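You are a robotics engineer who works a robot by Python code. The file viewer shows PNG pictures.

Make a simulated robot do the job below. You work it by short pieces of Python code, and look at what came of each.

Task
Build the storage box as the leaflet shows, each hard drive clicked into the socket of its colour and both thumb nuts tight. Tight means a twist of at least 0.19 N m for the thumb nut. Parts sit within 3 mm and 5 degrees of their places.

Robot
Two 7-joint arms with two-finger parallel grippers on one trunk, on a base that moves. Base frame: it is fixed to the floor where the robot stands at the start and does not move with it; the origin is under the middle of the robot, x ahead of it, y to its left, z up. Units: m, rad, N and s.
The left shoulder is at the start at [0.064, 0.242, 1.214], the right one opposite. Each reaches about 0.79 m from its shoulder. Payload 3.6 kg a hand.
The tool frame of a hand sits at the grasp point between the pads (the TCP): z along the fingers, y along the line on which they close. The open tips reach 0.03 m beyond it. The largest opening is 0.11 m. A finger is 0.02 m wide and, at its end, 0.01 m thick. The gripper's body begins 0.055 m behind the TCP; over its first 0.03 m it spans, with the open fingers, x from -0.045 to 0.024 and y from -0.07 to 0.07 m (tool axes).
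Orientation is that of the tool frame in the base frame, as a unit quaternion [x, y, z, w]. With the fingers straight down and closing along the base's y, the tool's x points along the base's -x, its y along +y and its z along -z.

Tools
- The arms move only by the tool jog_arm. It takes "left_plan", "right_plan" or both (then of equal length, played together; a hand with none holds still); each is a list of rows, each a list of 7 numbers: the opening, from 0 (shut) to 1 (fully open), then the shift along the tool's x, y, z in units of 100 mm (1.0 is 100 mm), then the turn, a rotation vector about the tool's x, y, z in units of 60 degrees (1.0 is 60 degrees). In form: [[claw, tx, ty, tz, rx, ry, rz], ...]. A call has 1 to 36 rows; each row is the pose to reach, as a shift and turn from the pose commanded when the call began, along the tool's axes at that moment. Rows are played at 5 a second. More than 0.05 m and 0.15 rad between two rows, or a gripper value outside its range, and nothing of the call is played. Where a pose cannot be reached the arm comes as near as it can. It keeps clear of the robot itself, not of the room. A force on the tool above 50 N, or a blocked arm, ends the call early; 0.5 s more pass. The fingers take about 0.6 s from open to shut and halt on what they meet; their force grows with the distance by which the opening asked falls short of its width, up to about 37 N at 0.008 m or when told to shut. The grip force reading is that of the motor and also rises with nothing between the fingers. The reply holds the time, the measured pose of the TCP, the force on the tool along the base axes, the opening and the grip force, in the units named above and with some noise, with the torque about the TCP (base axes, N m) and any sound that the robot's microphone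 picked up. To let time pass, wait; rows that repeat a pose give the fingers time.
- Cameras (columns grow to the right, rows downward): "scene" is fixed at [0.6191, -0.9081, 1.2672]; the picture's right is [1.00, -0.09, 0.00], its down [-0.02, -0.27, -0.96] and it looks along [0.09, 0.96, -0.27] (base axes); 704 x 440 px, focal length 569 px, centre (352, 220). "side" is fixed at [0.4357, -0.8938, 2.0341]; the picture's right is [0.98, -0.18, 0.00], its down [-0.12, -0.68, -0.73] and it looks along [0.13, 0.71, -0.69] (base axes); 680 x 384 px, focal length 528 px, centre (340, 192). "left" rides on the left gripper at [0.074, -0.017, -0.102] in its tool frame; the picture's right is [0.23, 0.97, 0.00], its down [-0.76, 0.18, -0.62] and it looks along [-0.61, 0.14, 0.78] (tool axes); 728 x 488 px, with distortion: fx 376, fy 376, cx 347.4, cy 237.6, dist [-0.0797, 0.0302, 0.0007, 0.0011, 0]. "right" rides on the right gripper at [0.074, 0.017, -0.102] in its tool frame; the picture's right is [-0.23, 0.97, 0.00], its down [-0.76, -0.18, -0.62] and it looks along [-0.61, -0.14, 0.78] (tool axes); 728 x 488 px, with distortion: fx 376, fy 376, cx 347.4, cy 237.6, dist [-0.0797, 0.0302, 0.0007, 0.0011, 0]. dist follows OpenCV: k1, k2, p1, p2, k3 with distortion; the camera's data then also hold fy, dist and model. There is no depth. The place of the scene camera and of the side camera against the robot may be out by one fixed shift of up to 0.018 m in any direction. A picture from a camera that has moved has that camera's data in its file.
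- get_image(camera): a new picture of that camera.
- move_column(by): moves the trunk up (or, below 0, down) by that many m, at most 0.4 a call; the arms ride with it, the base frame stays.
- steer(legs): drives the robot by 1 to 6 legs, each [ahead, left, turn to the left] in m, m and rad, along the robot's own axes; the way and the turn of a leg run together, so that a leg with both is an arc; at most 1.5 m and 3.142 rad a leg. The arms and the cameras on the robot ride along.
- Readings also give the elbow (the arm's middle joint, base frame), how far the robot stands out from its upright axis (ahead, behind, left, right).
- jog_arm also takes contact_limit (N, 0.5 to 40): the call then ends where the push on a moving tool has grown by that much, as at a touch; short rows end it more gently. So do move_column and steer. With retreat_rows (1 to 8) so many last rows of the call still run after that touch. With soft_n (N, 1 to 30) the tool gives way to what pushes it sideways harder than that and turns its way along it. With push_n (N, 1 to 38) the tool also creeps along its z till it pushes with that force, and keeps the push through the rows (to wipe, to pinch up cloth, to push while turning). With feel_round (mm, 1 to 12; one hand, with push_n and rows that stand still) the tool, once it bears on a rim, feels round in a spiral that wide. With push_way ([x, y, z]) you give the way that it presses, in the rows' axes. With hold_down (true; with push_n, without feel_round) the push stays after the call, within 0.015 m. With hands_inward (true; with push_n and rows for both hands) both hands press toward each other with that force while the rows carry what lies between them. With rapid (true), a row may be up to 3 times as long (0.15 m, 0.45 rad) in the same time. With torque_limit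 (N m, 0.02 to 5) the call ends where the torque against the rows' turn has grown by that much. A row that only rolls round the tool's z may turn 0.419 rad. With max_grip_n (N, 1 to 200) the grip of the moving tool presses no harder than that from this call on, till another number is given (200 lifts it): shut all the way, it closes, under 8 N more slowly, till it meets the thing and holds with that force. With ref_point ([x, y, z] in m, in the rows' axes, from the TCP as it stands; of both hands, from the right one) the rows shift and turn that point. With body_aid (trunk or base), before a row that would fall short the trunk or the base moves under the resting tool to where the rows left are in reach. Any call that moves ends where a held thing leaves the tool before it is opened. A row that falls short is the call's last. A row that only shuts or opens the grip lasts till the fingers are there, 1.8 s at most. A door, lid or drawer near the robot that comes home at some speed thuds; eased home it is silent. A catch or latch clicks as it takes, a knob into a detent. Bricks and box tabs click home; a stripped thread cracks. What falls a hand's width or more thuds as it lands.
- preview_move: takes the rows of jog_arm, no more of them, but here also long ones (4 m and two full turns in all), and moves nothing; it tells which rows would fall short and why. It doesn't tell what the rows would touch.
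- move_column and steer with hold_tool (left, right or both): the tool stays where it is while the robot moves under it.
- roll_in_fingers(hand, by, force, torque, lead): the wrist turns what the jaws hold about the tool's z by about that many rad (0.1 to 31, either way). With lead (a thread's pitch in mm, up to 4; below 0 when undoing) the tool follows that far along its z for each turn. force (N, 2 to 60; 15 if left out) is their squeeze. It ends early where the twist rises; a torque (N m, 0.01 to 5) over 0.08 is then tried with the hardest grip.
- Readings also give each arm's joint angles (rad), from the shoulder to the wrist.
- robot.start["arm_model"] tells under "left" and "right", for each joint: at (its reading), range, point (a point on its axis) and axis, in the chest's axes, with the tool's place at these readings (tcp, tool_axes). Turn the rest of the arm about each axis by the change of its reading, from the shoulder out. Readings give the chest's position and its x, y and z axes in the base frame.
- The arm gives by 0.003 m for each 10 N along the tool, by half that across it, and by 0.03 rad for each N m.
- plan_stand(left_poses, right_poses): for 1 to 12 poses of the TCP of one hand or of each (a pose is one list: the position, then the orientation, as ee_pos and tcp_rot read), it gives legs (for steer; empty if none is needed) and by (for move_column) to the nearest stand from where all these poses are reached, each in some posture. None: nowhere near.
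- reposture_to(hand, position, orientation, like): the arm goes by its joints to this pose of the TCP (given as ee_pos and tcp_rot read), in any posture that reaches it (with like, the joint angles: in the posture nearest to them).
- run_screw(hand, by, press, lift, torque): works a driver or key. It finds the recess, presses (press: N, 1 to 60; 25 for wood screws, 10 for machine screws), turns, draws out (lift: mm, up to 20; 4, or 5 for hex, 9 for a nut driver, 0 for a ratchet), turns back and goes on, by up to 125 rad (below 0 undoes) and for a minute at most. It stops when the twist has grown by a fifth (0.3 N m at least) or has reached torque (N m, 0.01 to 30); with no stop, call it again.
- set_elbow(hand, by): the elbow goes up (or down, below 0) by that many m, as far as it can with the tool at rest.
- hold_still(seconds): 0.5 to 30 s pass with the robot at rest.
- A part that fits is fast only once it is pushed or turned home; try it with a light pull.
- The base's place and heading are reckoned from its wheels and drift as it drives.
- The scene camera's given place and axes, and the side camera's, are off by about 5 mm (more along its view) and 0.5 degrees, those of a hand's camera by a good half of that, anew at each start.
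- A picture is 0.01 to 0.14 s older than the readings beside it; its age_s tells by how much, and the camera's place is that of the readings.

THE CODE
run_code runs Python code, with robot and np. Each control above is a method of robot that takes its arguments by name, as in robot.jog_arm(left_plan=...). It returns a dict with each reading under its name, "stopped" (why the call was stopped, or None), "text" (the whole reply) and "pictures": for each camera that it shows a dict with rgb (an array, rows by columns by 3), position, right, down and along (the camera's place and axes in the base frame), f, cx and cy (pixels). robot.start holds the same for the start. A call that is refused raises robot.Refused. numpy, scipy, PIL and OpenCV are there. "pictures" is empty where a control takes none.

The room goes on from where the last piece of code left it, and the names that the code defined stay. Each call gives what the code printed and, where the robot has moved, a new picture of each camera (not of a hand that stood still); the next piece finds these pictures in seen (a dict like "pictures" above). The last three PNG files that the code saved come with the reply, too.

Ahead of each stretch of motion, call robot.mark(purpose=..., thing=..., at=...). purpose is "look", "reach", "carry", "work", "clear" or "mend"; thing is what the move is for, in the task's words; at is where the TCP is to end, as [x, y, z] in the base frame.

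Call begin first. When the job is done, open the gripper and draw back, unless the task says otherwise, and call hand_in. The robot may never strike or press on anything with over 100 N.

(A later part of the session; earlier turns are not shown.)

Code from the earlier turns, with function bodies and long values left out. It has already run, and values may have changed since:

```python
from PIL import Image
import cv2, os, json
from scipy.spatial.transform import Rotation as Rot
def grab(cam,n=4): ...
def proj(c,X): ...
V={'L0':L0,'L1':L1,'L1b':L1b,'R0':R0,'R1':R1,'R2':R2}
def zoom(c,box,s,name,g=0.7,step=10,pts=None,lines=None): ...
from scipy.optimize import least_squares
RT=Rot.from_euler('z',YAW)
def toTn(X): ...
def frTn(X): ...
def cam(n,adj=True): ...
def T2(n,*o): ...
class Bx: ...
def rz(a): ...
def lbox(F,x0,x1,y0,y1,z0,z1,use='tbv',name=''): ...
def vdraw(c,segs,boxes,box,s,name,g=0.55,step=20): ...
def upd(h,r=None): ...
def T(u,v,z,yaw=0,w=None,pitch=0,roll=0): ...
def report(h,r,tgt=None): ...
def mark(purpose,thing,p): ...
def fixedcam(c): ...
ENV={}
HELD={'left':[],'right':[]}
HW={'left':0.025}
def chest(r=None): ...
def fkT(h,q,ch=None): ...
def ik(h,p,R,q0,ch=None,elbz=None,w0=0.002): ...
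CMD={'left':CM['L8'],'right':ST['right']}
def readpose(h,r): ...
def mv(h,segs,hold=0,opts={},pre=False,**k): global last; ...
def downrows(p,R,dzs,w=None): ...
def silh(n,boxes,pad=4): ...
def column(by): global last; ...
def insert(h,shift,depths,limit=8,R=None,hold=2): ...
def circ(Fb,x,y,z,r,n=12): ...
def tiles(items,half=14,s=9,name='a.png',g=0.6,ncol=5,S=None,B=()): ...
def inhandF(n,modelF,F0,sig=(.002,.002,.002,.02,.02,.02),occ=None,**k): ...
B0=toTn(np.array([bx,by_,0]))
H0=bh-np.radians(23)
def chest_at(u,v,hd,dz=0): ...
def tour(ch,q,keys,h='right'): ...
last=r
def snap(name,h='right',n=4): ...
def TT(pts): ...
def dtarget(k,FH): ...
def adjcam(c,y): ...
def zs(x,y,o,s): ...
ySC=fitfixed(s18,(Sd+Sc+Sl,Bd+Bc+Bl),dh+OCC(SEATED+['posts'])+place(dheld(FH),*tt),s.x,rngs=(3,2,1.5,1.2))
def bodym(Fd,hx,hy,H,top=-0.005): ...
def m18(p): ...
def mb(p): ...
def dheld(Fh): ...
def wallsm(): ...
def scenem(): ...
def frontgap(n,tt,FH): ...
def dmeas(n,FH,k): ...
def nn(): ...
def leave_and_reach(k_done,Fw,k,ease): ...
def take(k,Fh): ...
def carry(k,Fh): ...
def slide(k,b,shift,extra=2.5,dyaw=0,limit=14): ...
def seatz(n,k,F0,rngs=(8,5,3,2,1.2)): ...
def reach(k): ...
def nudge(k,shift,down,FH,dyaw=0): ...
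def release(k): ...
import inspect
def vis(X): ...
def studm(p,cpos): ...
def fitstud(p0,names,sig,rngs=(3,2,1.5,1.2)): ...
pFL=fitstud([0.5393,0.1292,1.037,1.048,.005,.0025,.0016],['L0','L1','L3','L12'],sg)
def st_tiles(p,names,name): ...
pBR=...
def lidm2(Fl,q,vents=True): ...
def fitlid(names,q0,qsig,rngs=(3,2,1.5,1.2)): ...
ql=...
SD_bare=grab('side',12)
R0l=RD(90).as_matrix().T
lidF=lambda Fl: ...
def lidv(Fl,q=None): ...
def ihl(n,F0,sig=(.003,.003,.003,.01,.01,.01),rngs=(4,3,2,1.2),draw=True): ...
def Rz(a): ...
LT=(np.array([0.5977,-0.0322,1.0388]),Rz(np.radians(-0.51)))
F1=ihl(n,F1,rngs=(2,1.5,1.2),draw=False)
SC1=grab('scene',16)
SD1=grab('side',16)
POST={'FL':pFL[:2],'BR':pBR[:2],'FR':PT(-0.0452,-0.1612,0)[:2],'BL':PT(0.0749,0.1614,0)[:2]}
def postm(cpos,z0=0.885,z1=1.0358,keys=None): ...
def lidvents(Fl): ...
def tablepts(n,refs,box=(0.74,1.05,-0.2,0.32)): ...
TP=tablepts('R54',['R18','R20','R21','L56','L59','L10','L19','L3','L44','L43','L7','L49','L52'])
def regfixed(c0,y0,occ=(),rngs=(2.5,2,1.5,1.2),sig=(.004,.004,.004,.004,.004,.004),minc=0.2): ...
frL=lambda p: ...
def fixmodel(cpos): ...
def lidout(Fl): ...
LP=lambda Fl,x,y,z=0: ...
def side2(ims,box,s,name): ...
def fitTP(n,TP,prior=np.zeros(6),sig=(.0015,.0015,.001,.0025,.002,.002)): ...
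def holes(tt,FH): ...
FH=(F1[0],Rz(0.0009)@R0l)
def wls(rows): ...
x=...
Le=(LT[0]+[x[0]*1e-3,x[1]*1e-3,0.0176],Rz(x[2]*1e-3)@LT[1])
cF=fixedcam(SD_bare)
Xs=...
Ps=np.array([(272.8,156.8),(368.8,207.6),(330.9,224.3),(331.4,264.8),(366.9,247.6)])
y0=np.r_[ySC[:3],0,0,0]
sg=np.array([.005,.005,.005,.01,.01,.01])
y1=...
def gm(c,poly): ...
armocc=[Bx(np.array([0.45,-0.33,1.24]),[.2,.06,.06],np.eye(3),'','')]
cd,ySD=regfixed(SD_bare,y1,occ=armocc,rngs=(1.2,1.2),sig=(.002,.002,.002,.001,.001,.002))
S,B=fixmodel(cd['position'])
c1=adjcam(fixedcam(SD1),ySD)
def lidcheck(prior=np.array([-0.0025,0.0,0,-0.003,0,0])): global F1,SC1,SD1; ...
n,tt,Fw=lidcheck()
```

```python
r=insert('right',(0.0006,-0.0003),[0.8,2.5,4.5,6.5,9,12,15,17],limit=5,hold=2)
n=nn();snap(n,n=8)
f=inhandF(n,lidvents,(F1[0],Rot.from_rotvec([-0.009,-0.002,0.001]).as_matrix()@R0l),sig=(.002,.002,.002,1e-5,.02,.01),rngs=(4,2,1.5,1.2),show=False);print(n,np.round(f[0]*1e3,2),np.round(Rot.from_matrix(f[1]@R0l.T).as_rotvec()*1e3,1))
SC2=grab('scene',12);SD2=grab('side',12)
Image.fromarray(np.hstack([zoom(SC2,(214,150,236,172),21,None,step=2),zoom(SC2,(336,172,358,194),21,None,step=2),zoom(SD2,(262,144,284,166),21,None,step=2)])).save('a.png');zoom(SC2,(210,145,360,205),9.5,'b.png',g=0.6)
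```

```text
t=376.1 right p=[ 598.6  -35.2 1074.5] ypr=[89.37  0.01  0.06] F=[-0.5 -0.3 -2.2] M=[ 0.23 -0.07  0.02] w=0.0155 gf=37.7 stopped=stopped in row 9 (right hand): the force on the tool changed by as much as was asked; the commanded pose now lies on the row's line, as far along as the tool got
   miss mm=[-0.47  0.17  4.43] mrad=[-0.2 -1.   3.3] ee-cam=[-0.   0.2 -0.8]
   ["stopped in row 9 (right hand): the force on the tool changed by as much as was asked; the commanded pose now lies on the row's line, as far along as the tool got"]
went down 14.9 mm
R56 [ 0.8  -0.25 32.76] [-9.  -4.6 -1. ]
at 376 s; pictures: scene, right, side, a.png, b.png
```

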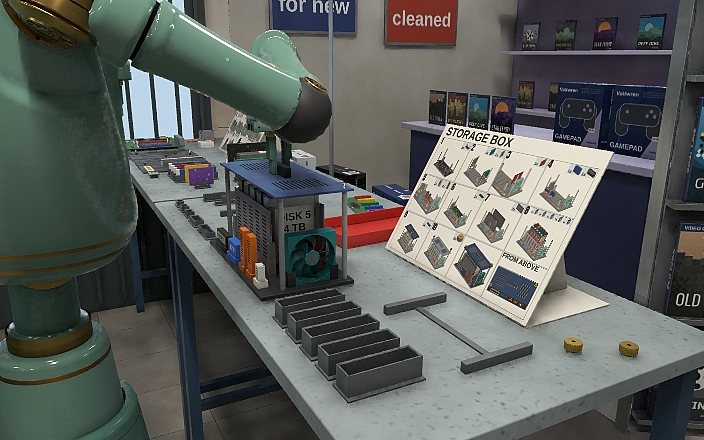

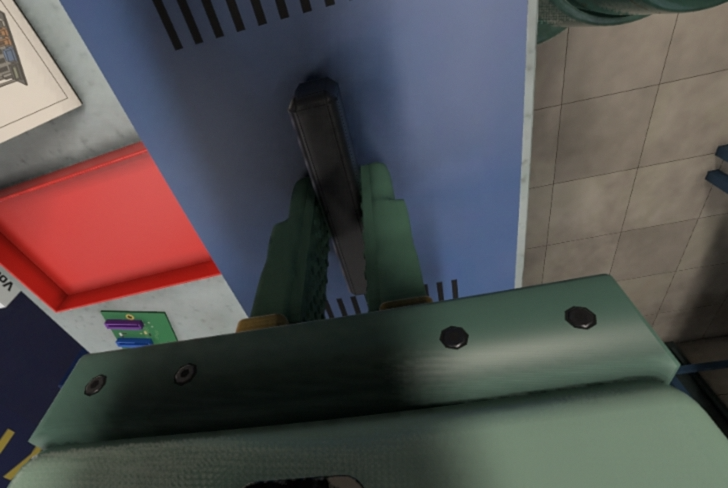

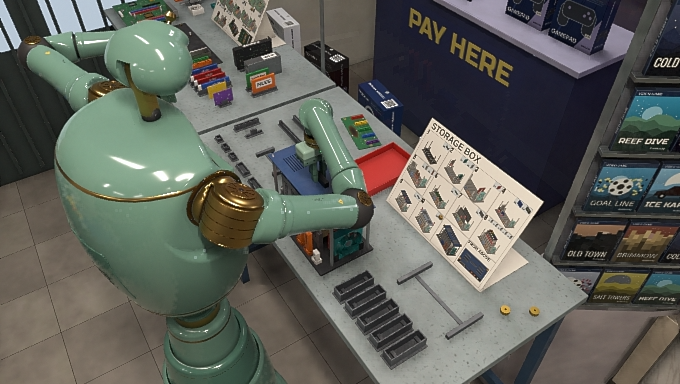

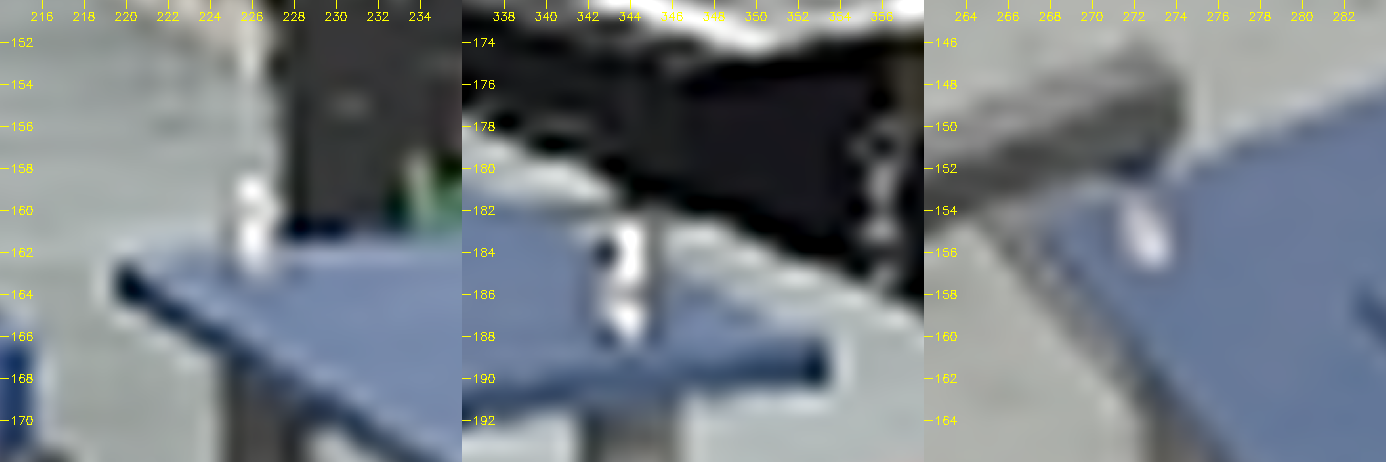

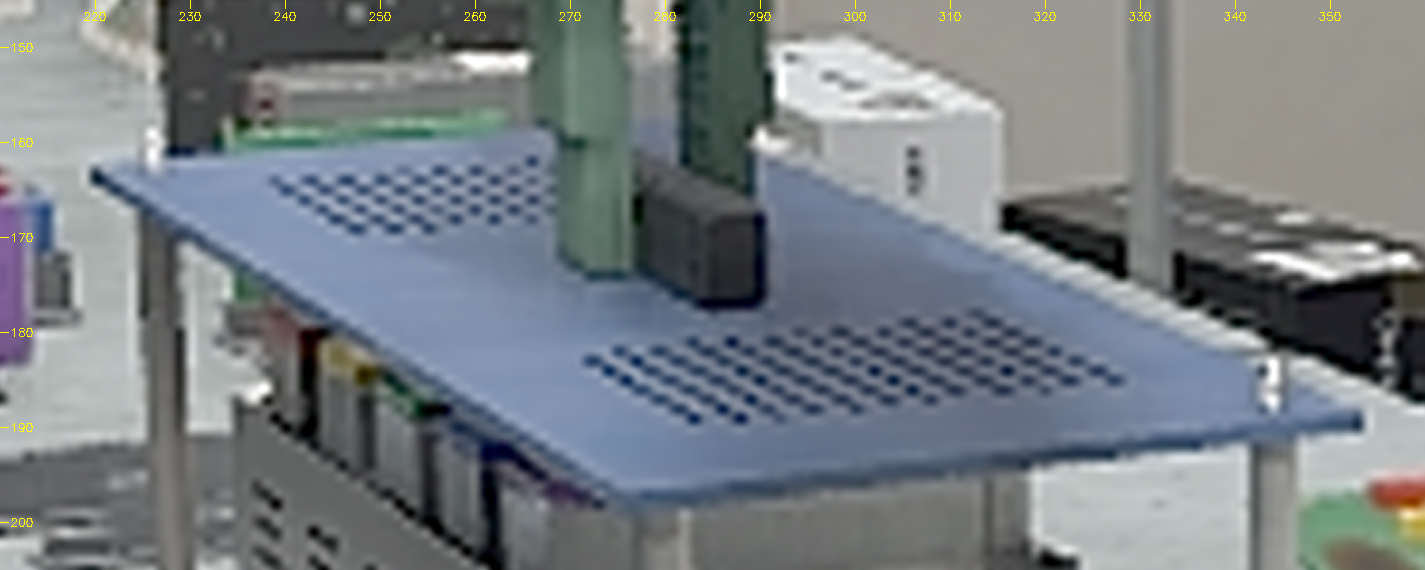

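```python
N1=np.array([0.8319,-0.5662,0.872]);N2=np.array([0.8921,-0.6095,0.872])
a=sorted(vis(N1),key=lambda t:t[2]);b_=sorted(vis(N2),key=lambda t:t[2]);print(a);print(b_)
tiles([(t[0],N1) for t in a[:10]]+[(t[0],N2) for t in b_[:5]],half=16,s=8.5,name='a.png')
zoom(SC2,(550,325,650,370),14,'b.png',g=0.7)
LF=sorted([(n,np.linalg.norm(cam(n)['position']-[0.87,-0.3,0.93])) for n in V if n.startswith('R')],key=lambda t:t[1])[:3];print(LF)
zoom(V['R53'],(0,150,240,400),4.5,'c.png',g=0.7)
```

```text
[('R1', [424, 228], np.float64(0.537), True), ('R7', [283, 277], np.float64(0.57), True), ('R3', [336, 282], np.float64(0.595), True), ('R6', [139, 135], np.float64(0.64), True), ('R21', [46, 356], np.float64(0.648), True), ('R22', [46, 356], np.float64(0.648), True), ('R29', [43, 341], np.float64(0.651), True), ('R4', [337, 243], np.float64(0.668), True), ('R5', [337, 243], np.float64(0.669), True), ('R28', [20, 358], np.float64(0.677), True), ('R20', [84, 301], np.float64(0.694), True), ('R19', [87, 293], np.float64(0.703), True), ('R18', [89, 290], np.float64(0.708), True), ('R27', [67, 296], np.float64(0.732), True), ('R35', [49, 299], np.float64(0.762), True), ('R34', [49, 299], np.float64(0.765), True), ('R41', [29, 301], np.float64(0.795), True), ('R47', [9, 304], np.float64(0.824), True)]
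[('R1', [412, 267], np.float64(0.581), True), ('R7', [270, 307], np.float64(0.625), True), ('R3', [320, 311], np.float64(0.647), True), ('R6', [116, 166], np.float64(0.686), True), ('R4', [322, 271], np.float64(0.715), True), ('R5', [322, 271], np.float64(0.716), True), ('R28', [28, 385], np.float64(0.74), True), ('R20', [86, 329], np.float64(0.754), True), ('R19', [89, 321], np.float64(0.762), True), ('R18', [91, 318], np.float64(0.766), True), ('R27', [70, 324], np.float64(0.79), True), ('R35', [54, 326], np.float64(0.82), True), ('R34', [54, 326], np.float64(0.824), True), ('R41', [35, 327], np.float64(0.853), True), ('R47', [16, 329], np.float64(0.883), True)]
[('R52', np.float64(0.29363831580898797)), ('R51', np.float64(0.2937889797564822)), ('R2', np.float64(0.2937942394403614))]
at 376 s; pictures: a.png, b.png, c.png
```

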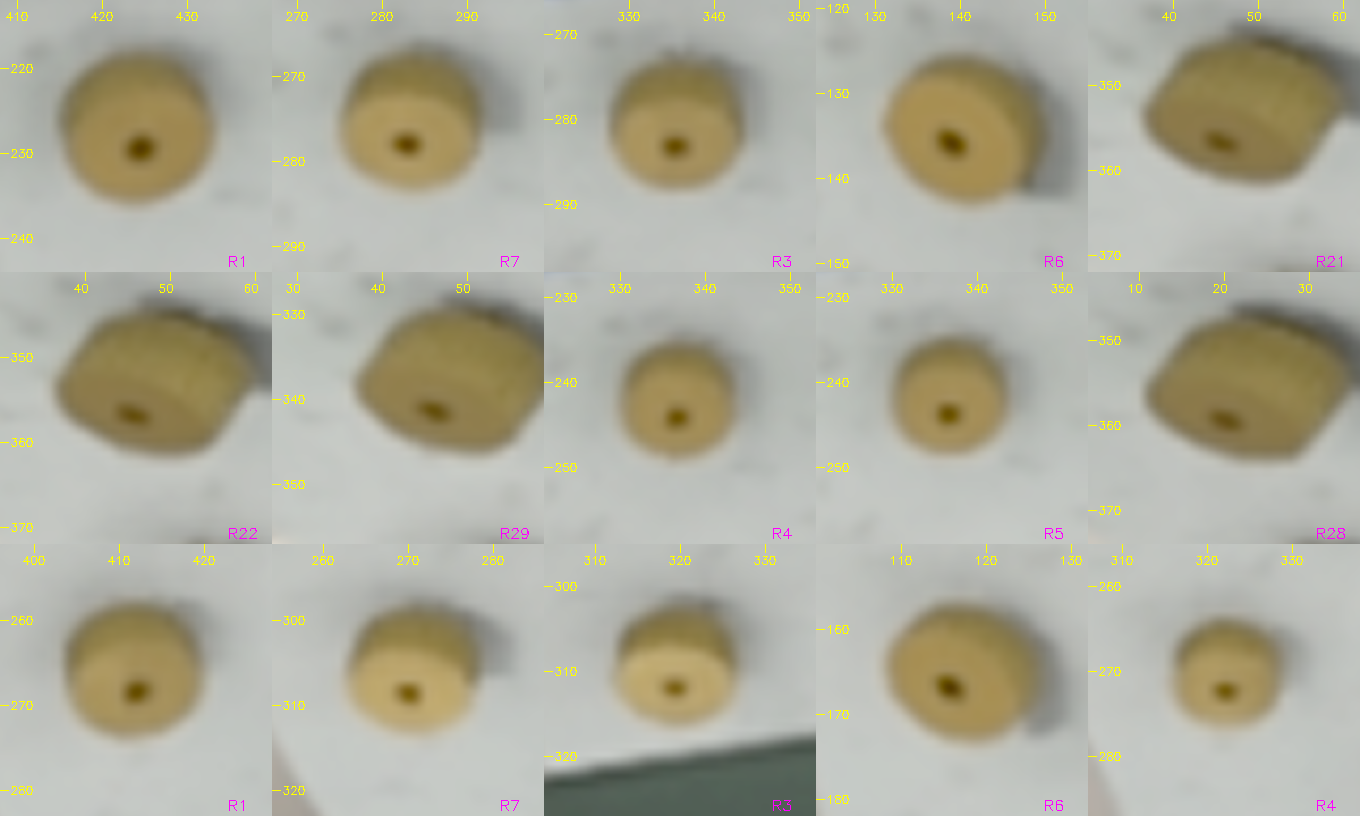

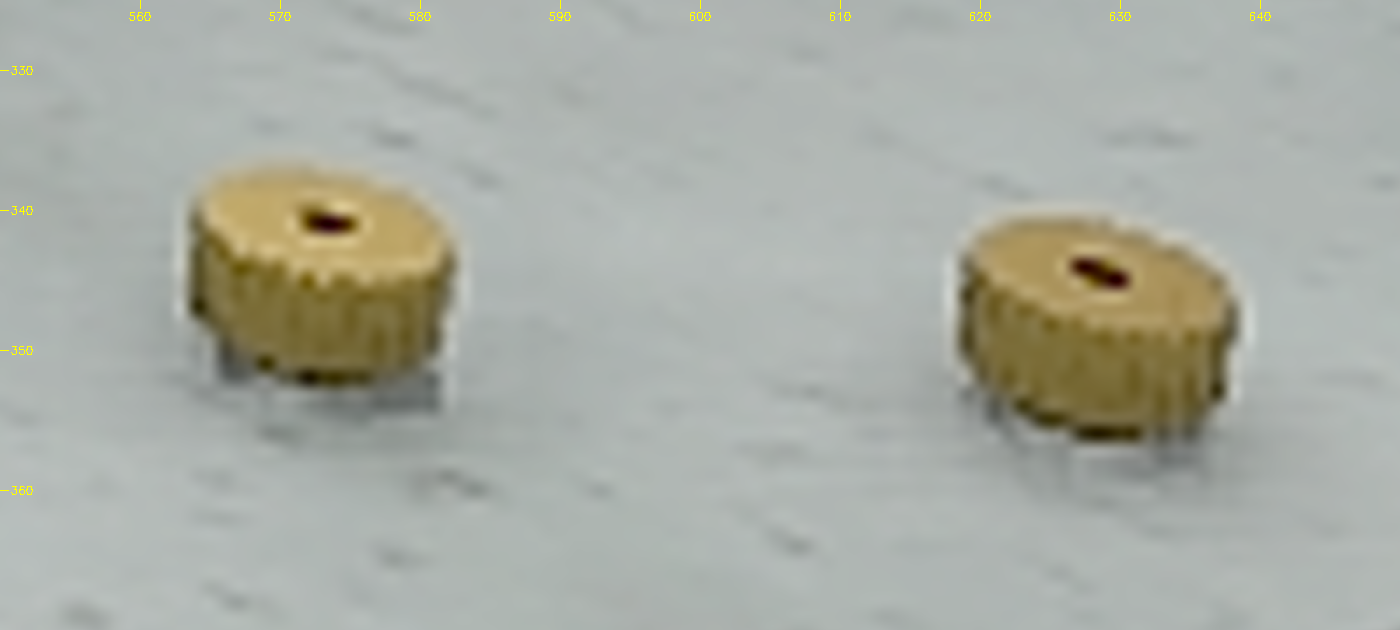

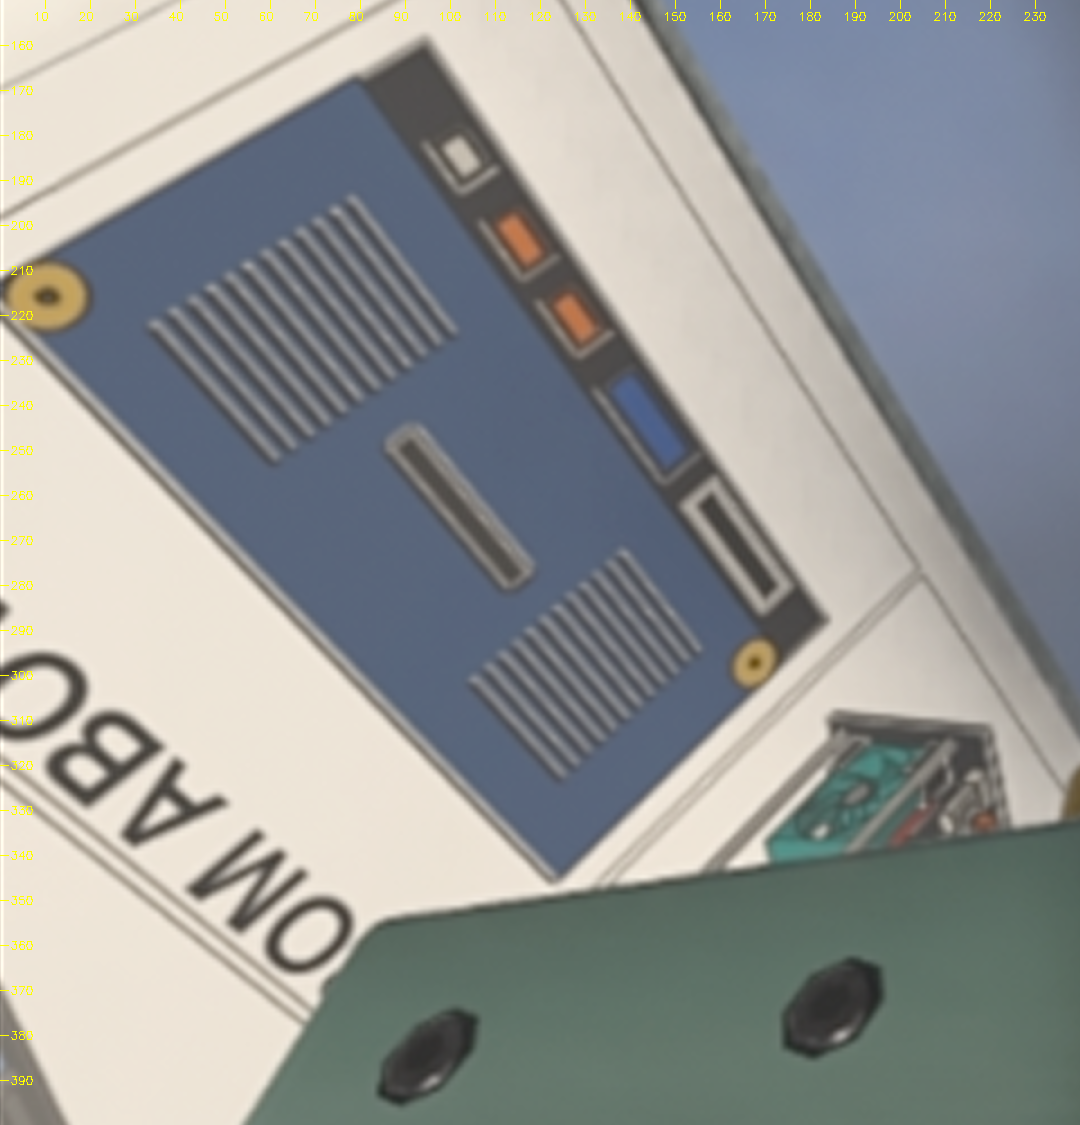

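```python
def nutm(p,cpos):
    x,y,zt,r,h,rh=p;Fb=(np.array([x,y,0.]),np.eye(3));d=np.array([x,y])-cpos[:2];a0=np.arctan2(-d[1],-d[0]);S=circ(Fb,0,0,zt,rh,4)[:0]
    P=lambda a,z,rr=r:np.array([x+rr*np.cos(a),y+rr*np.sin(a),z])
    A=np.linspace(0,2*np.pi,15);rr=r/np.cos(np.pi/14)**0.67
    S+=[(P(a0+a,zt,rr),P(a0+b,zt,rr)) for a,b in zip(A[:-1],A[1:])]
    A=np.linspace(-1.35,1.35,7);S+=[(P(a0+a,zt-h,rr),P(a0+b,zt-h,rr)) for a,b in zip(A[:-1],A[1:])]
    S+=[(P(a0+s*np.pi/2,zt),P(a0+s*np.pi/2,zt-h)) for s in(-1,1)];return S
def darkc(n,X,w=3):
    c=cam(n) if isinstance(n,str) else n;p=np.round(proj(c,X)).astype(int);im=c['rgb'].astype(float).sum(2)
    sub=im[p[1]-4:p[1]+5,p[0]-4:p[0]+5];j,i=np.unravel_index(cv2.GaussianBlur(sub,(0,0),1).argmin(),sub.shape);p=p+[i-4,j-4]
    sub=im[p[1]-w:p[1]+w+1,p[0]-w:p[0]+w+1];wt=np.clip((np.median(sub)+sub.min())/2+0.25*(np.median(sub)-sub.min())-sub,0,None);yy,xx=np.mgrid[-w:w+1,-w:w+1];return p+np.array([(wt*xx).sum(),(wt*yy).sum()])/wt.sum()
for nm,X in(('N1',N1),('N2',N2)):
    ns=['R1','R7','R3','R6','R4'];Xt=T2(nm,*[(cam(n),darkc(n,X+[0,0,.002])) for n in ns]);globals()[nm]=Xt
T_=[]
for n in ['R1','R7','R3','R6']:
    c=cam(n);P=np.round(proj(c,N1-[0,0,.005])).astype(int);T_.append(vdraw(c,nutm(np.r_[N1,0.012,0.012,0.0025],c['position']),[],(P[0]-16,P[1]-16,P[0]+16,P[1]+16),10,None,g=0.7,step=10))
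Image.fromarray(np.hstack(T_)).save('a.png')
print(last['text'][:1800]);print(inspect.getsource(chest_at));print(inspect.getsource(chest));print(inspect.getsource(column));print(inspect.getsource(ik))
```

```text
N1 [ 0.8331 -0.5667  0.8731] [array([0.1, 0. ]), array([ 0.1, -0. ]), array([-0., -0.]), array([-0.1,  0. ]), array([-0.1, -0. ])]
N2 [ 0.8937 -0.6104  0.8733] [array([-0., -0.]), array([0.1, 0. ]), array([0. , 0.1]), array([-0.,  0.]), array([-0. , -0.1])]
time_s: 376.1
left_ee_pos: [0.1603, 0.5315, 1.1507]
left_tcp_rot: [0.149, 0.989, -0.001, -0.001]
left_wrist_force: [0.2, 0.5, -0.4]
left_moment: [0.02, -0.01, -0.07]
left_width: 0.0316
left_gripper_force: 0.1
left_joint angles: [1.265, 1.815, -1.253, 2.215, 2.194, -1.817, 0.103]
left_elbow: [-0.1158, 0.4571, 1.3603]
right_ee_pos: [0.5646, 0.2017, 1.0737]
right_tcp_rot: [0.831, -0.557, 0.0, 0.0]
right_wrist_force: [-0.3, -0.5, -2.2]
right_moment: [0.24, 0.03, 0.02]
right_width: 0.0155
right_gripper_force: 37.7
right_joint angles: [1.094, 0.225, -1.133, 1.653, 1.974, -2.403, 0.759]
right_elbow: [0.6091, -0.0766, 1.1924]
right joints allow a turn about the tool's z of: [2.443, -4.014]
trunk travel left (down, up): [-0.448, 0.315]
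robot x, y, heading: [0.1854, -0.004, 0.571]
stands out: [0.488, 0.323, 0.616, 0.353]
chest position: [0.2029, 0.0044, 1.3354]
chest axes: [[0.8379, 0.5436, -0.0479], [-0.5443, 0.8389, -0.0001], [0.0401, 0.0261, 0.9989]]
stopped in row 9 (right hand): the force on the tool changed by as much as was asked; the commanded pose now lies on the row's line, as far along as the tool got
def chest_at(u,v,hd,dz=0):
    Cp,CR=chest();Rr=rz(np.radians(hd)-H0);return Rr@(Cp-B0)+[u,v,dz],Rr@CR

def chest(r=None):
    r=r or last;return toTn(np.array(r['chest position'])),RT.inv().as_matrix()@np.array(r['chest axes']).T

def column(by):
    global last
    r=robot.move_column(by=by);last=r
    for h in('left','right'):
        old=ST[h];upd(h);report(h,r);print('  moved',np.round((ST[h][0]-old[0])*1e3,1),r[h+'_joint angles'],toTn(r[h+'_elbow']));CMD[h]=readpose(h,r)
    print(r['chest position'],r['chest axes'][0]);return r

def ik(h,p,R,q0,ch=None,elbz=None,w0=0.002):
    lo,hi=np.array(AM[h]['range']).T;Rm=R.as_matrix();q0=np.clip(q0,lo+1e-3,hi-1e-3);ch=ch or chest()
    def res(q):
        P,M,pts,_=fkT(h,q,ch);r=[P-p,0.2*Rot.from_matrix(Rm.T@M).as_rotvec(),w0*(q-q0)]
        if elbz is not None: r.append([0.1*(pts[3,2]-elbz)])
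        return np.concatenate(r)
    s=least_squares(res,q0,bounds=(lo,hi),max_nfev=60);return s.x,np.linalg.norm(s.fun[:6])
at 376 s; pictures: a.png
```

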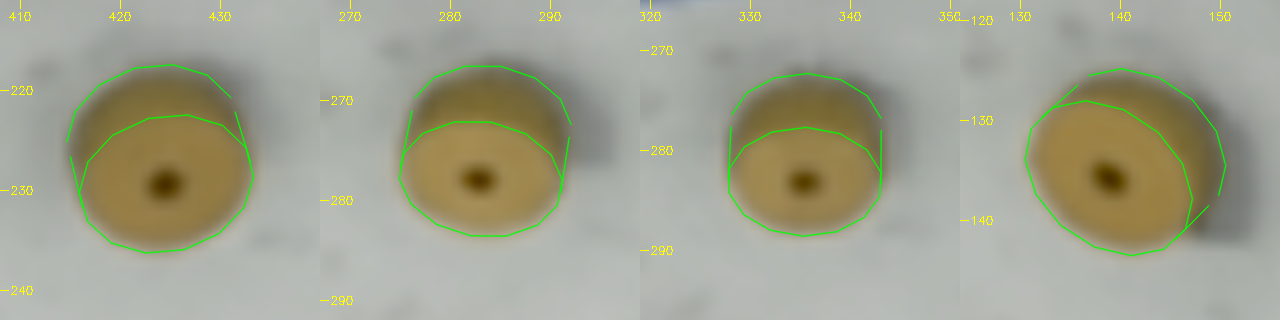

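```python
def bpose(p,R): return [float(t) for t in np.r_[frTn(np.array(p)),(RT*R).as_quat()]]
ZN=0.8732+0.0195
KP=[('N1',T(N1[0],N1[1],ZN,80)),('BR',T(pBR[0],pBR[1],1.075,80)),('N2',T(N2[0],N2[1],ZN,80)),('FL',T(pFL[0],pFL[1],1.075,80)),('FLup',T(pFL[0],pFL[1],1.11,80))]
r=robot.plan_stand(right_poses=[bpose(*t[:2]) for _,t in KP]);print(r['text'])
print(B0,np.degrees(H0),toTn([0.1854,-0.004,0]),np.degrees(0.571)-23)
q=np.array(last['right_joint angles'])
for st in [(0.215,-0.27,40,0),(0.20,-0.25,45,0),(0.22,-0.24,35,-0.06),(0.19,-0.28,45,-0.06),(0.2,-0.24,40,-0.1)]:
    ch=chest_at(*st);S_=fkT('right',q,ch)[2][1];print(st,'shoulder',S_.round(3),'wrist dist',[round(float(np.linalg.norm(t[0]+[0,0,.19]-S_)),3) for _,t in KP]);tour(ch,q,KP[1:2]+KP)
```

```text
legs: [[0.075, -0.075, 0.0], [0.0, 0.0, 0.262]]
by: -0.2
[ 0.1689 -0.0786  0.    ] -14.692111970603063 [ 0.1691 -0.0761  0.    ] 9.715890101970004
(0.215, -0.27, 40, 0) shoulder [ 0.45  -0.338  1.335] wrist dist [0.512, 0.261, 0.578, 0.481, 0.477]
BR       [ 1.03  1.64 -1.3   2.44  1.82 -1.6   1.05] err 0.1 elbow [ 0.74 -0.46  1.34]
N1       [ 0.14  1.68 -1.79  1.31  0.23  0.45  0.84] err 0.2 elbow [ 0.73 -0.48  1.34]
BR       [-0.47  2.57 -0.41  2.36 -0.93  0.26  3.  ] err 24.6 elbow [ 0.68 -0.28  1.54]
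N2       [-0.1   1.66 -1.63  1.33 -1.56 -0.23  3.  ] err 67.7 elbow [ 0.73 -0.47  1.33]
FL       [ 1.15  0.39 -1.09  1.49 -2.85  2.26  3.  ] err 0.1 elbow [ 0.65 -0.13  1.21]
FLup     [ 1.23  0.4  -1.1   1.51 -2.82  2.33  2.99] err 0.0 elbow [ 0.66 -0.13  1.23]
(0.2, -0.25, 45, 0) shoulder [ 0.44  -0.297  1.335] wrist dist [0.539, 0.249, 0.606, 0.444, 0.44]
BR       [ 1.18  1.89 -1.53  2.49  1.77 -1.47  0.88] err 0.1 elbow [ 0.71 -0.46  1.36]
N1       [ 0.38  1.57 -2.33  1.13  0.64  0.71  0.48] err 0.2 elbow [ 0.73 -0.42  1.31]
BR       [-0.4   2.57 -0.67  2.43 -0.94  0.11  3.  ] err 14.9 elbow [ 0.66 -0.24  1.55]
N2       [ 0.69  1.63 -2.57  1.27 -1.44 -0.33  3.  ] err 80.2 elbow [ 0.73 -0.43  1.32]
FL       [ 1.06  0.58 -1.    1.67 -2.86  2.32  3.  ] err 2.8 elbow [ 0.66 -0.12  1.2 ]
FLup     [ 1.14  0.59 -1.02  1.7  -2.85  2.39  3.  ] err 0.0 elbow [ 0.67 -0.12  1.22]
(0.22, -0.24, 35, -0.06) shoulder [ 0.449 -0.328  1.275] wrist dist [0.492, 0.248, 0.561, 0.467, 0.468]
BR       [-0.05  1.21  0.23  2.49  2.42 -2.5   1.46] err 0.1 elbow [ 0.71 -0.46  1.17]
N1       [-0.67  1.89 -1.18  1.43  0.59  0.6   0.51] err 0.2 elbow [ 0.74 -0.43  1.32]
BR       [-0.19  2.57 -0.36  2.44 -1.09  0.56  3.  ] err 16.1 elbow [ 0.65 -0.34  1.52]
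N2       [-0.36  1.84 -1.38  1.47 -1.57 -0.26  3.  ] err 71.9 elbow [ 0.73 -0.46  1.32]
FL       [ 1.3   0.35 -1.15  1.56 -2.77  2.37  3.  ] err 0.1 elbow [ 0.67 -0.12  1.19]
FLup     [ 1.38  0.35 -1.15  1.56 -2.74  2.43  2.98] err 0.0 elbow [ 0.67 -0.11  1.22]
(0.19, -0.28, 45, -0.06) shoulder [ 0.43  -0.327  1.275] wrist dist [0.506, 0.262, 0.576, 0.47, 0.47]
BR       [-0.38  1.09  0.65  2.44  2.54 -2.69  1.53] err 0.1 elbow [ 0.69 -0.46  1.15]
N1       [-0.77  0.55  1.3   1.34  1.55 -1.93 -0.72] err 0.1 elbow [ 0.54 -0.56  1.1 ]
BR       [-1.15  1.3   1.22  2.44  2.18 -2.02  1.11] err 0.1 elbow [ 0.7  -0.48  1.24]
N2       [-0.92  0.88  1.09  0.8   1.76 -1.57 -1.06] err 0.2 elbow [ 0.62 -0.55  1.16]
FL       [ 1.21  0.51 -0.97  1.55  2.15 -2.48  1.65] err 0.2 elbow [ 0.65 -0.12  1.18]
FLup     [ 1.32  0.53 -1.03  1.55  2.28 -2.51  1.7 ] err 0.0 elbow [ 0.65 -0.12  1.21]
(0.2, -0.24, 40, -0.1) shoulder [ 0.435 -0.308  1.235] wrist dist [0.498, 0.25, 0.57, 0.451, 0.455]
BR       [-0.35  1.2   0.73  2.48  2.77 -2.74  1.62] err 0.1 elbow [ 0.7  -0.45  1.14]
N1       [-0.68  0.59  1.4   1.39  1.6  -2.19 -0.67] err 0.1 elbow [ 0.55 -0.53  1.05]
BR       [-1.15  1.34  1.38  2.48  2.41 -2.17  1.18] err 0.1 elbow [ 0.7  -0.48  1.21]
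N2       [-0.96  0.92  1.18  0.86  1.79 -1.7  -1.02] err 0.1 elbow [ 0.62 -0.54  1.14]
FL       [ 1.36  0.51 -1.11  1.65  2.32 -2.46  1.74] err 0.2 elbow [ 0.67 -0.11  1.17]
FLup     [ 1.47  0.51 -1.15  1.63  2.43 -2.49  1.77] err 0.0 elbow [ 0.67 -0.11  1.2 ]
at 376 s; pictures: scene, side
```

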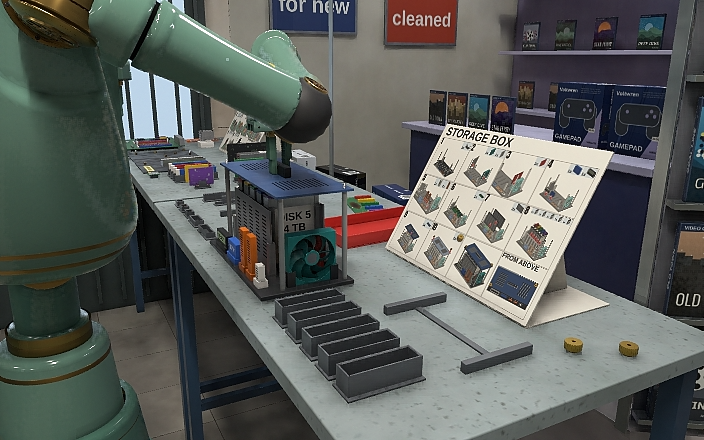

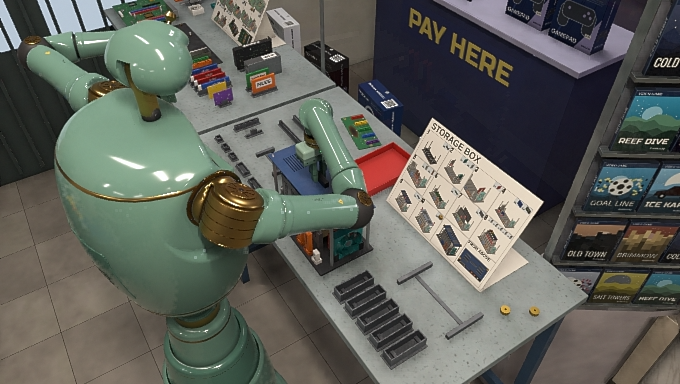

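```python
B0=np.array([0.1691,-0.0761,0]);H0=np.radians(9.716)
def trail(ch,q,keys,n=8,elb=None):
    out=[];pp,RR=keys[0][1][:2]
    for nme,t in keys:
        for s in np.linspace(0,1,n+1)[1:]:
            p=pp+(t[0]-pp)*s;R=Rot.from_rotvec((t[1]*RR.inv()).as_rotvec()*s)*RR;q,e=ik('right',p,R,q,ch)
        pp,RR=t[:2];P=fkT('right',q,ch)[2];print('   %-6s'%nme,q.round(2),'err %.1f'%(e*1e3),'elbow',P[3].round(2),'wd %.3f'%np.linalg.norm(P[5]-P[1]))
for st in [(0.215,-0.27,40,0),(0.20,-0.27,38,-0.08),(0.19,-0.29,35,-0.12),(0.20,-0.30,30,-0.12)]:
    ch=chest_at(*st);S_=fkT('right',q,ch)[2][1];print(st,'shoulder',S_.round(3))
    Rr=rz(np.radians(st[2])-H0);p0=Rr@(np.array([0.598,-0.035,1.11])-B0)+[st[0],st[1],0]
    trail(ch,q,[('start',T(p0[0],p0[1],1.11,89.4+st[2]-9.7)),('over',T(0.72,-0.45,1.08,80)),KP[2],('over',T(0.72,-0.45,1.11,60)),('BR',T(pBR[0],pBR[1],1.075,60)),('over',T(0.72,-0.45,1.11,60)),KP[0],('over',T(0.72,-0.45,1.11,60)),('FL',T(pFL[0],pFL[1],1.075,90))])
```

```text
(0.215, -0.27, 40, 0) shoulder [ 0.402 -0.431  1.335]
   start  [ 1.2   0.24 -1.16  1.67  2.11 -2.42  0.83] err 0.0 elbow [ 0.65 -0.28  1.22] wd 0.445
   over   [ 0.75  1.81 -1.07  2.2   1.91 -1.4   0.15] err 0.0 elbow [ 0.59 -0.68  1.38] wd 0.325
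   N2     [ 0.65  1.24 -1.22  0.74  2.15 -1.15 -1.02] err 0.0 elbow [ 0.65 -0.6   1.24] wd 0.580
   over   [ 0.7   1.87 -0.94  2.22  2.01 -1.44  0.5 ] err 0.0 elbow [ 0.58 -0.68  1.4 ] wd 0.320
   BR     [ 1.02  0.87 -1.09  2.08  2.01 -2.18  1.51] err 0.0 elbow [ 0.69 -0.48  1.22] wd 0.354
   over   [ 0.84  1.84 -1.05  2.22  2.02 -1.51  0.52] err 0.0 elbow [ 0.58 -0.69  1.39] wd 0.320
   N1     [ 0.66  1.44 -1.4   1.27  1.96 -0.93 -0.68] err 0.0 elbow [ 0.63 -0.64  1.28] wd 0.517
   over   [ 0.79  1.85 -1.01  2.22  2.02 -1.48  0.51] err 0.0 elbow [ 0.58 -0.69  1.39] wd 0.320
   FL     [ 1.34 -0.3  -1.25  0.72  1.74 -1.99  0.75] err 0.1 elbow [ 0.54 -0.16  1.26] wd 0.582
(0.2, -0.27, 38, -0.08) shoulder [ 0.382 -0.438  1.255]
   start  [ 1.45  0.26 -1.22  1.67  2.36 -2.43  0.91] err 0.0 elbow [ 0.65 -0.29  1.21] wd 0.446
   over   [ 1.15  1.73 -1.1   2.14  2.23 -1.87  0.29] err 0.0 elbow [ 0.56 -0.69  1.28] wd 0.339
   N2     [ 0.97  1.35 -1.39  0.89  2.14 -1.34 -0.87] err 0.0 elbow [ 0.63 -0.62  1.2 ] wd 0.567
   over   [ 1.1   1.74 -0.95  2.13  2.35 -1.98  0.7 ] err 0.0 elbow [ 0.56 -0.69  1.28] wd 0.342
   BR     [ 1.32  0.86 -1.17  2.03  2.3  -2.28  1.56] err 0.0 elbow [ 0.69 -0.47  1.2 ] wd 0.367
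   over   [ 1.2   1.73 -1.04  2.13  2.35 -2.01  0.71] err 0.0 elbow [ 0.56 -0.69  1.28] wd 0.342
   N1     [ 1.    1.53 -1.51  1.38  1.99 -1.2  -0.57] err 0.0 elbow [ 0.6  -0.66  1.23] wd 0.500
   over   [ 1.15  1.73 -1.    2.13  2.35 -1.99  0.71] err 0.0 elbow [ 0.56 -0.69  1.28] wd 0.342
   FL     [ 1.52 -0.35 -1.23  0.62  1.93 -2.11  0.75] err 0.1 elbow [ 0.52 -0.16  1.24] wd 0.589
(0.19, -0.29, 35, -0.12) shoulder [ 0.363 -0.467  1.215]
   start  [ 1.57  0.25 -1.24  1.64  2.48 -2.43  0.92] err 0.0 elbow [ 0.64 -0.33  1.21] wd 0.452
   over   [ 1.31  1.52 -1.06  2.05  2.42 -2.18  0.52] err 0.0 elbow [ 0.58 -0.7   1.22] wd 0.362
   N2     [ 1.04  1.27 -1.22  0.9   2.03 -1.56 -0.72] err 0.0 elbow [ 0.62 -0.64  1.16] wd 0.566
   over   [ 1.39  1.5  -1.04  2.02  2.56 -2.34  0.98] err 0.0 elbow [ 0.58 -0.69  1.22] wd 0.368
   BR     [ 1.5   0.72 -1.25  1.87  2.4  -2.31  1.54] err 0.0 elbow [ 0.68 -0.47  1.19] wd 0.404
   over   [ 1.42  1.5  -1.07  2.02  2.56 -2.34  0.97] err 0.0 elbow [ 0.58 -0.69  1.22] wd 0.368
   N1     [ 1.06  1.45 -1.36  1.39  1.98 -1.43 -0.44] err 0.0 elbow [ 0.59 -0.68  1.18] wd 0.499
   over   [ 1.43  1.5  -1.09  2.02  2.56 -2.33  0.97] err 0.0 elbow [ 0.58 -0.69  1.22] wd 0.368
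   FL     [ 1.72 -0.4  -1.56  0.53  2.25 -1.89  0.59] err 22.3 elbow [ 0.5  -0.19  1.24] wd 0.594
(0.2, -0.3, 30, -0.12) shoulder [ 0.357 -0.491  1.215]
   start  [ 1.57  0.25 -1.24  1.64  2.48 -2.43  0.92] err 0.0 elbow [ 0.65 -0.38  1.21] wd 0.452
   over   [ 1.3   1.33 -1.02  2.02  2.44 -2.29  0.63] err 0.0 elbow [ 0.59 -0.7   1.2 ] wd 0.370
   N2     [ 0.99  1.11 -0.98  0.9   1.87 -1.7  -0.63] err 0.0 elbow [ 0.61 -0.65  1.13] wd 0.566
   over   [ 1.47  1.32 -1.11  1.99  2.57 -2.38  1.05] err 0.0 elbow [ 0.59 -0.7   1.21] wd 0.376
   BR     [ 1.53  0.57 -1.29  1.77  2.37 -2.28  1.5 ] err 0.0 elbow [ 0.67 -0.48  1.2 ] wd 0.425
   over   [ 1.48  1.32 -1.13  1.99  2.56 -2.38  1.05] err 0.0 elbow [ 0.59 -0.7   1.21] wd 0.376
   N1     [ 0.96  1.3  -1.15  1.38  1.91 -1.58 -0.34] err 0.0 elbow [ 0.59 -0.7   1.16] wd 0.500
   over   [ 1.51  1.33 -1.17  1.99  2.56 -2.36  1.04] err 0.0 elbow [ 0.59 -0.7   1.22] wd 0.376
   FL     [ 1.72 -0.4  -1.57  0.68  2.19 -1.75  0.58] err 48.1 elbow [ 0.52 -0.22  1.24] wd 0.585
at 376 s; pictures: none, as the robot has not moved
```

```python
import types
fs=[k for k,v in globals().items() if isinstance(v,types.FunctionType)];print(fs)
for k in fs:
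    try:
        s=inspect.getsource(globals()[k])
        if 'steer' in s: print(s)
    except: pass
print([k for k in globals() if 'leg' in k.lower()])
import linecache
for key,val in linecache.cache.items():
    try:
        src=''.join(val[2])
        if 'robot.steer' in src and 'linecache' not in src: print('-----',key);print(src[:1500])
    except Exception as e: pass
for st in [(0.205,-0.295,50,0),(0.21,-0.29,48,0)]:
    ch=chest_at(*st);S_=fkT('right',q,ch)[2][1];print(st,'shoulder',S_.round(3))
    Rr=rz(np.radians(st[2])-H0);p0=Rr@(np.array([0.598,-0.035,1.12])-B0)+[st[0],st[1],0];print(p0)
    trail(ch,q,[('start',T(p0[0],p0[1],1.12,89.4+st[2]-9.7)),('over',T(0.74,-0.45,1.08,80)),KP[0],('over',T(0.74,-0.42,1.11,70)),('BR',T(pBR[0],pBR[1],1.075,70)),('over',T(0.74,-0.42,1.11,70)),KP[2],('over',T(0.74,-0.42,1.11,70)),('FL',T(pFL[0],pFL[1],1.075,90))])
```

```text
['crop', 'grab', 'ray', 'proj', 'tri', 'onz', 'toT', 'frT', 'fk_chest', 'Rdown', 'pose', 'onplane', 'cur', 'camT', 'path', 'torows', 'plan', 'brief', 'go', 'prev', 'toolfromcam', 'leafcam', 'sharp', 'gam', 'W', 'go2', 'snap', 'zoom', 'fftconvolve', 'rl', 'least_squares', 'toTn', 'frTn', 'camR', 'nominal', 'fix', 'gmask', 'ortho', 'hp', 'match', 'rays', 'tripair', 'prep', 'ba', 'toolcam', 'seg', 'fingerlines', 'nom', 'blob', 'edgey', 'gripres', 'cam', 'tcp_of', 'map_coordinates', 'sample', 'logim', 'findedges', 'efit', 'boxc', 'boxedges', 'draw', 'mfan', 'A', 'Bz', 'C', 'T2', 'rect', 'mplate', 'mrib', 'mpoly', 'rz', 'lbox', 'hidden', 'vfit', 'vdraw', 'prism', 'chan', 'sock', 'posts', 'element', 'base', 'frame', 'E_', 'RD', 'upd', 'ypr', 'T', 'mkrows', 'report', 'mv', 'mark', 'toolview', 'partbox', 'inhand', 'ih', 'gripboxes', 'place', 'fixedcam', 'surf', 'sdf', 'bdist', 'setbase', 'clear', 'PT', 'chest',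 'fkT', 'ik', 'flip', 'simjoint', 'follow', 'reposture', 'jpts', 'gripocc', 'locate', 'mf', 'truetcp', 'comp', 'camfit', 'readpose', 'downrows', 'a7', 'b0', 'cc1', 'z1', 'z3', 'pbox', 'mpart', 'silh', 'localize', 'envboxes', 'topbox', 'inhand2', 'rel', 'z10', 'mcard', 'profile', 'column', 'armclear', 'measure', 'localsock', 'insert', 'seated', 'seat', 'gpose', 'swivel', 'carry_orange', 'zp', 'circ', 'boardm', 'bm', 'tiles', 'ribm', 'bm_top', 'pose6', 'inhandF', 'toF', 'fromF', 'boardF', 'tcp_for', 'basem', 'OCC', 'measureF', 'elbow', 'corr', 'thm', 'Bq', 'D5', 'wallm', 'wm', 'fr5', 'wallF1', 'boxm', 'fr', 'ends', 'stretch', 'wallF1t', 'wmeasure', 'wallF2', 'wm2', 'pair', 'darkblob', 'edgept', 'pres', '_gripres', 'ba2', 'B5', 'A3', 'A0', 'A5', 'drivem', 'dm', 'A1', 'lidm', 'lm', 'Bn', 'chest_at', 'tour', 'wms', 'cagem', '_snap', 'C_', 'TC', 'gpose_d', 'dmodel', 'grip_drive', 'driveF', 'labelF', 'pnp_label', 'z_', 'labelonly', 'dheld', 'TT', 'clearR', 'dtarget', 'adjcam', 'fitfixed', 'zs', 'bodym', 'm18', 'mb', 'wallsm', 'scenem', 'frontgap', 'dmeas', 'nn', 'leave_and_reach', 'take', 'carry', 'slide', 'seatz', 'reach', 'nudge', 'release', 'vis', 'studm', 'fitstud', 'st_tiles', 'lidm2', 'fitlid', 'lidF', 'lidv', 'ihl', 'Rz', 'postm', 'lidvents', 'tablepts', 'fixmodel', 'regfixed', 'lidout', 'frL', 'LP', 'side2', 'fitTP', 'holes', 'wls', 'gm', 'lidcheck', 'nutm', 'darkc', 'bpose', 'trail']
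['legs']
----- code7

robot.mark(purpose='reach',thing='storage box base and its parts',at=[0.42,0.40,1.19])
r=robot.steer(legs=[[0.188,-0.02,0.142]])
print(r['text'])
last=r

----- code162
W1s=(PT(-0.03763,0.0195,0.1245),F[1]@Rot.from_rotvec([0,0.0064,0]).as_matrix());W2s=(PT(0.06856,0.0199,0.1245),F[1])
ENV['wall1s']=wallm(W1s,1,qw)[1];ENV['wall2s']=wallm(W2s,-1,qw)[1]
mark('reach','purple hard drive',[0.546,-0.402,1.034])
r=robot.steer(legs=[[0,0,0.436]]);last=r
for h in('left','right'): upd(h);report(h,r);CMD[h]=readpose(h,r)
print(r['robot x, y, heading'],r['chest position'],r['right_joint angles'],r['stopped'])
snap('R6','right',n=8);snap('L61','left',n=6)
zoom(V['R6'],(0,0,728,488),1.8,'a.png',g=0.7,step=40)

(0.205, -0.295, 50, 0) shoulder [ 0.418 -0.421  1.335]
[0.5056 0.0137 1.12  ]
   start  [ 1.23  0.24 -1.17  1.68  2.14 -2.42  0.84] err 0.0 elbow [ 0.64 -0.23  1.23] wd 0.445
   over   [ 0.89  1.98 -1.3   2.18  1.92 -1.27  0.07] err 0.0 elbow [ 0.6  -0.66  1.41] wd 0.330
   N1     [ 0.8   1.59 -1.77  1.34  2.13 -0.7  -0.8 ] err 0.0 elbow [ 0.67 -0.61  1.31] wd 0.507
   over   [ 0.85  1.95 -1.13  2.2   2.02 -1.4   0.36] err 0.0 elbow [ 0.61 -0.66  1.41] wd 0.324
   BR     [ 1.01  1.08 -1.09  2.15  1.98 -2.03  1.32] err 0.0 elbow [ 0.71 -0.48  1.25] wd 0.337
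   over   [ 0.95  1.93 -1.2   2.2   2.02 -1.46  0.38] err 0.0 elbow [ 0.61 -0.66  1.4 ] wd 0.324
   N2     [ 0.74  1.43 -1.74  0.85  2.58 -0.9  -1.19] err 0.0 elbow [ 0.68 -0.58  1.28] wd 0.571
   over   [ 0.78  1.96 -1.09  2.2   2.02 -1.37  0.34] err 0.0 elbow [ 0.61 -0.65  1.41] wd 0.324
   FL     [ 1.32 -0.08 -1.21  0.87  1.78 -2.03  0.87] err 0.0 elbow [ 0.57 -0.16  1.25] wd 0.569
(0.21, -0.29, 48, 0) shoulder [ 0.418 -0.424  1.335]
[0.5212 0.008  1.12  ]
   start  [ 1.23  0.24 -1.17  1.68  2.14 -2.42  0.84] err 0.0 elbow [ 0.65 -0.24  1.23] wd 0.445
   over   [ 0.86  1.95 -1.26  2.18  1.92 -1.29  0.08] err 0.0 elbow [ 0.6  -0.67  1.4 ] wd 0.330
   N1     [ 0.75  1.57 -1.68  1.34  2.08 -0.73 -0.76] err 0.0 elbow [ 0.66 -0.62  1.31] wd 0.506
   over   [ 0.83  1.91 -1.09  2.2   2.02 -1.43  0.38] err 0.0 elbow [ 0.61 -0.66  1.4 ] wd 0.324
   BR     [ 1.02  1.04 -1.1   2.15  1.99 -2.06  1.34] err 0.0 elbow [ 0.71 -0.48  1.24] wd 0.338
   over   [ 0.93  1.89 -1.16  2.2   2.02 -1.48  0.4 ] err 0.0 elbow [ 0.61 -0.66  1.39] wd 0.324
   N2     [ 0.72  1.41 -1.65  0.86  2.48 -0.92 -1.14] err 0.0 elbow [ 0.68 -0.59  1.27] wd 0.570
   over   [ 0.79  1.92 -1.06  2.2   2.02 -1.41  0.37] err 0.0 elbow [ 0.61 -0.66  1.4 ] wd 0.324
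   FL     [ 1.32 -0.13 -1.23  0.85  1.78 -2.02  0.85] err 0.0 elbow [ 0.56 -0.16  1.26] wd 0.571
at 376 s; pictures: none, as the robot has not moved
```

```python
HELD['right']=[];HW['right']=0;ENV['lidS']=lidm2(LT,ql)[1]
pc,R=CMD['right'];mark('clear','lid',pc+[0,0,0.052])
r=mv('right',[0.038],hold=1);print(r['text'][-200:])
r=mv('right',[downrows(pc,R,[-8,-24,-42,-52])]);print('pop' in r['text'])
n=nn();snap(n,n=6)
mark('reach','thumb nut',[N1[0],N1[1],ZN])
r=robot.steer(legs=[[-0.072,-0.212,0.677]]);last=r
for h in('left','right'): upd(h);report(h,r);CMD[h]=readpose(h,r)
xy=r['robot x, y, heading'];B0=toTn([xy[0],xy[1],0]);H0=xy[2]-np.radians(23);print(B0,np.degrees(H0),r['chest position'],r['right_joint angles'],r['stopped'])
n=nn();snap(n,n=8);print(n)
```

```text
t=376.8 right p=[ 599.   -34.9 1074.2] ypr=[89.39  0.03  0.05] F=[-1.3  0.9  0.2] M=[-0.01  0.01 -0.01] w=0.0376 gf=0.0 stopped=None
   miss mm=[-0.07  0.41  2.01] mrad=[-0.5 -0.8  3.5] ee-cam=[-0.1  0.3 -0.9]
   ['left_mean force: [0.06, -0.1, -0.16]', 'right_mean force: [-0.23, -0.34, -0.38]']
 [0.1854, -0.004, 0.571]
stands out: [0.489, 0.323, 0.616, 0.352]
chest position: [0.2029, 0.0045, 1.3354]
chest axes: [[0.8379, 0.5437, -0.0479], [-0.5443, 0.8389, -0.0002], [0.0401, 0.0262, 0.9989]]
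t=378.0 right p=[ 597.5  -35.3 1126.4] ypr=[89.22  0.12  0.12] F=[-0.  -0.1  0.5] M=[ 0.01 -0.    0.  ] w=0.0376 gf=0.0 stopped=None
   miss mm=[-1.51  0.08  2.22] mrad=[-2.1 -2.1  0.5] ee-cam=[ 1.3  1.  -1.2]
False
t=380.6 left p=[  39.6  214.4 1151.3] ypr=[-1.33  0.1  -0.  ] F=[-0.2 -0.4  1. ] M=[ 0.03 -0.01  0.  ] w=0.0316 gf=0.0 stopped=None
t=380.6 right p=[ 515.4   13.4 1125.6] ypr=[128.34  -0.07  -0.01] F=[0.  0.  0.4] M=[0.   0.01 0.02] w=0.0376 gf=0.1 stopped=None
[ 0.2121 -0.2921  0.    ] 49.02079484794447 [0.3139, -0.1685, 1.3355] [1.26, 0.246, -1.185, 1.679, 2.155, -2.41, 0.843] None
R58
at 381 s; pictures: scene, right, left, side
```

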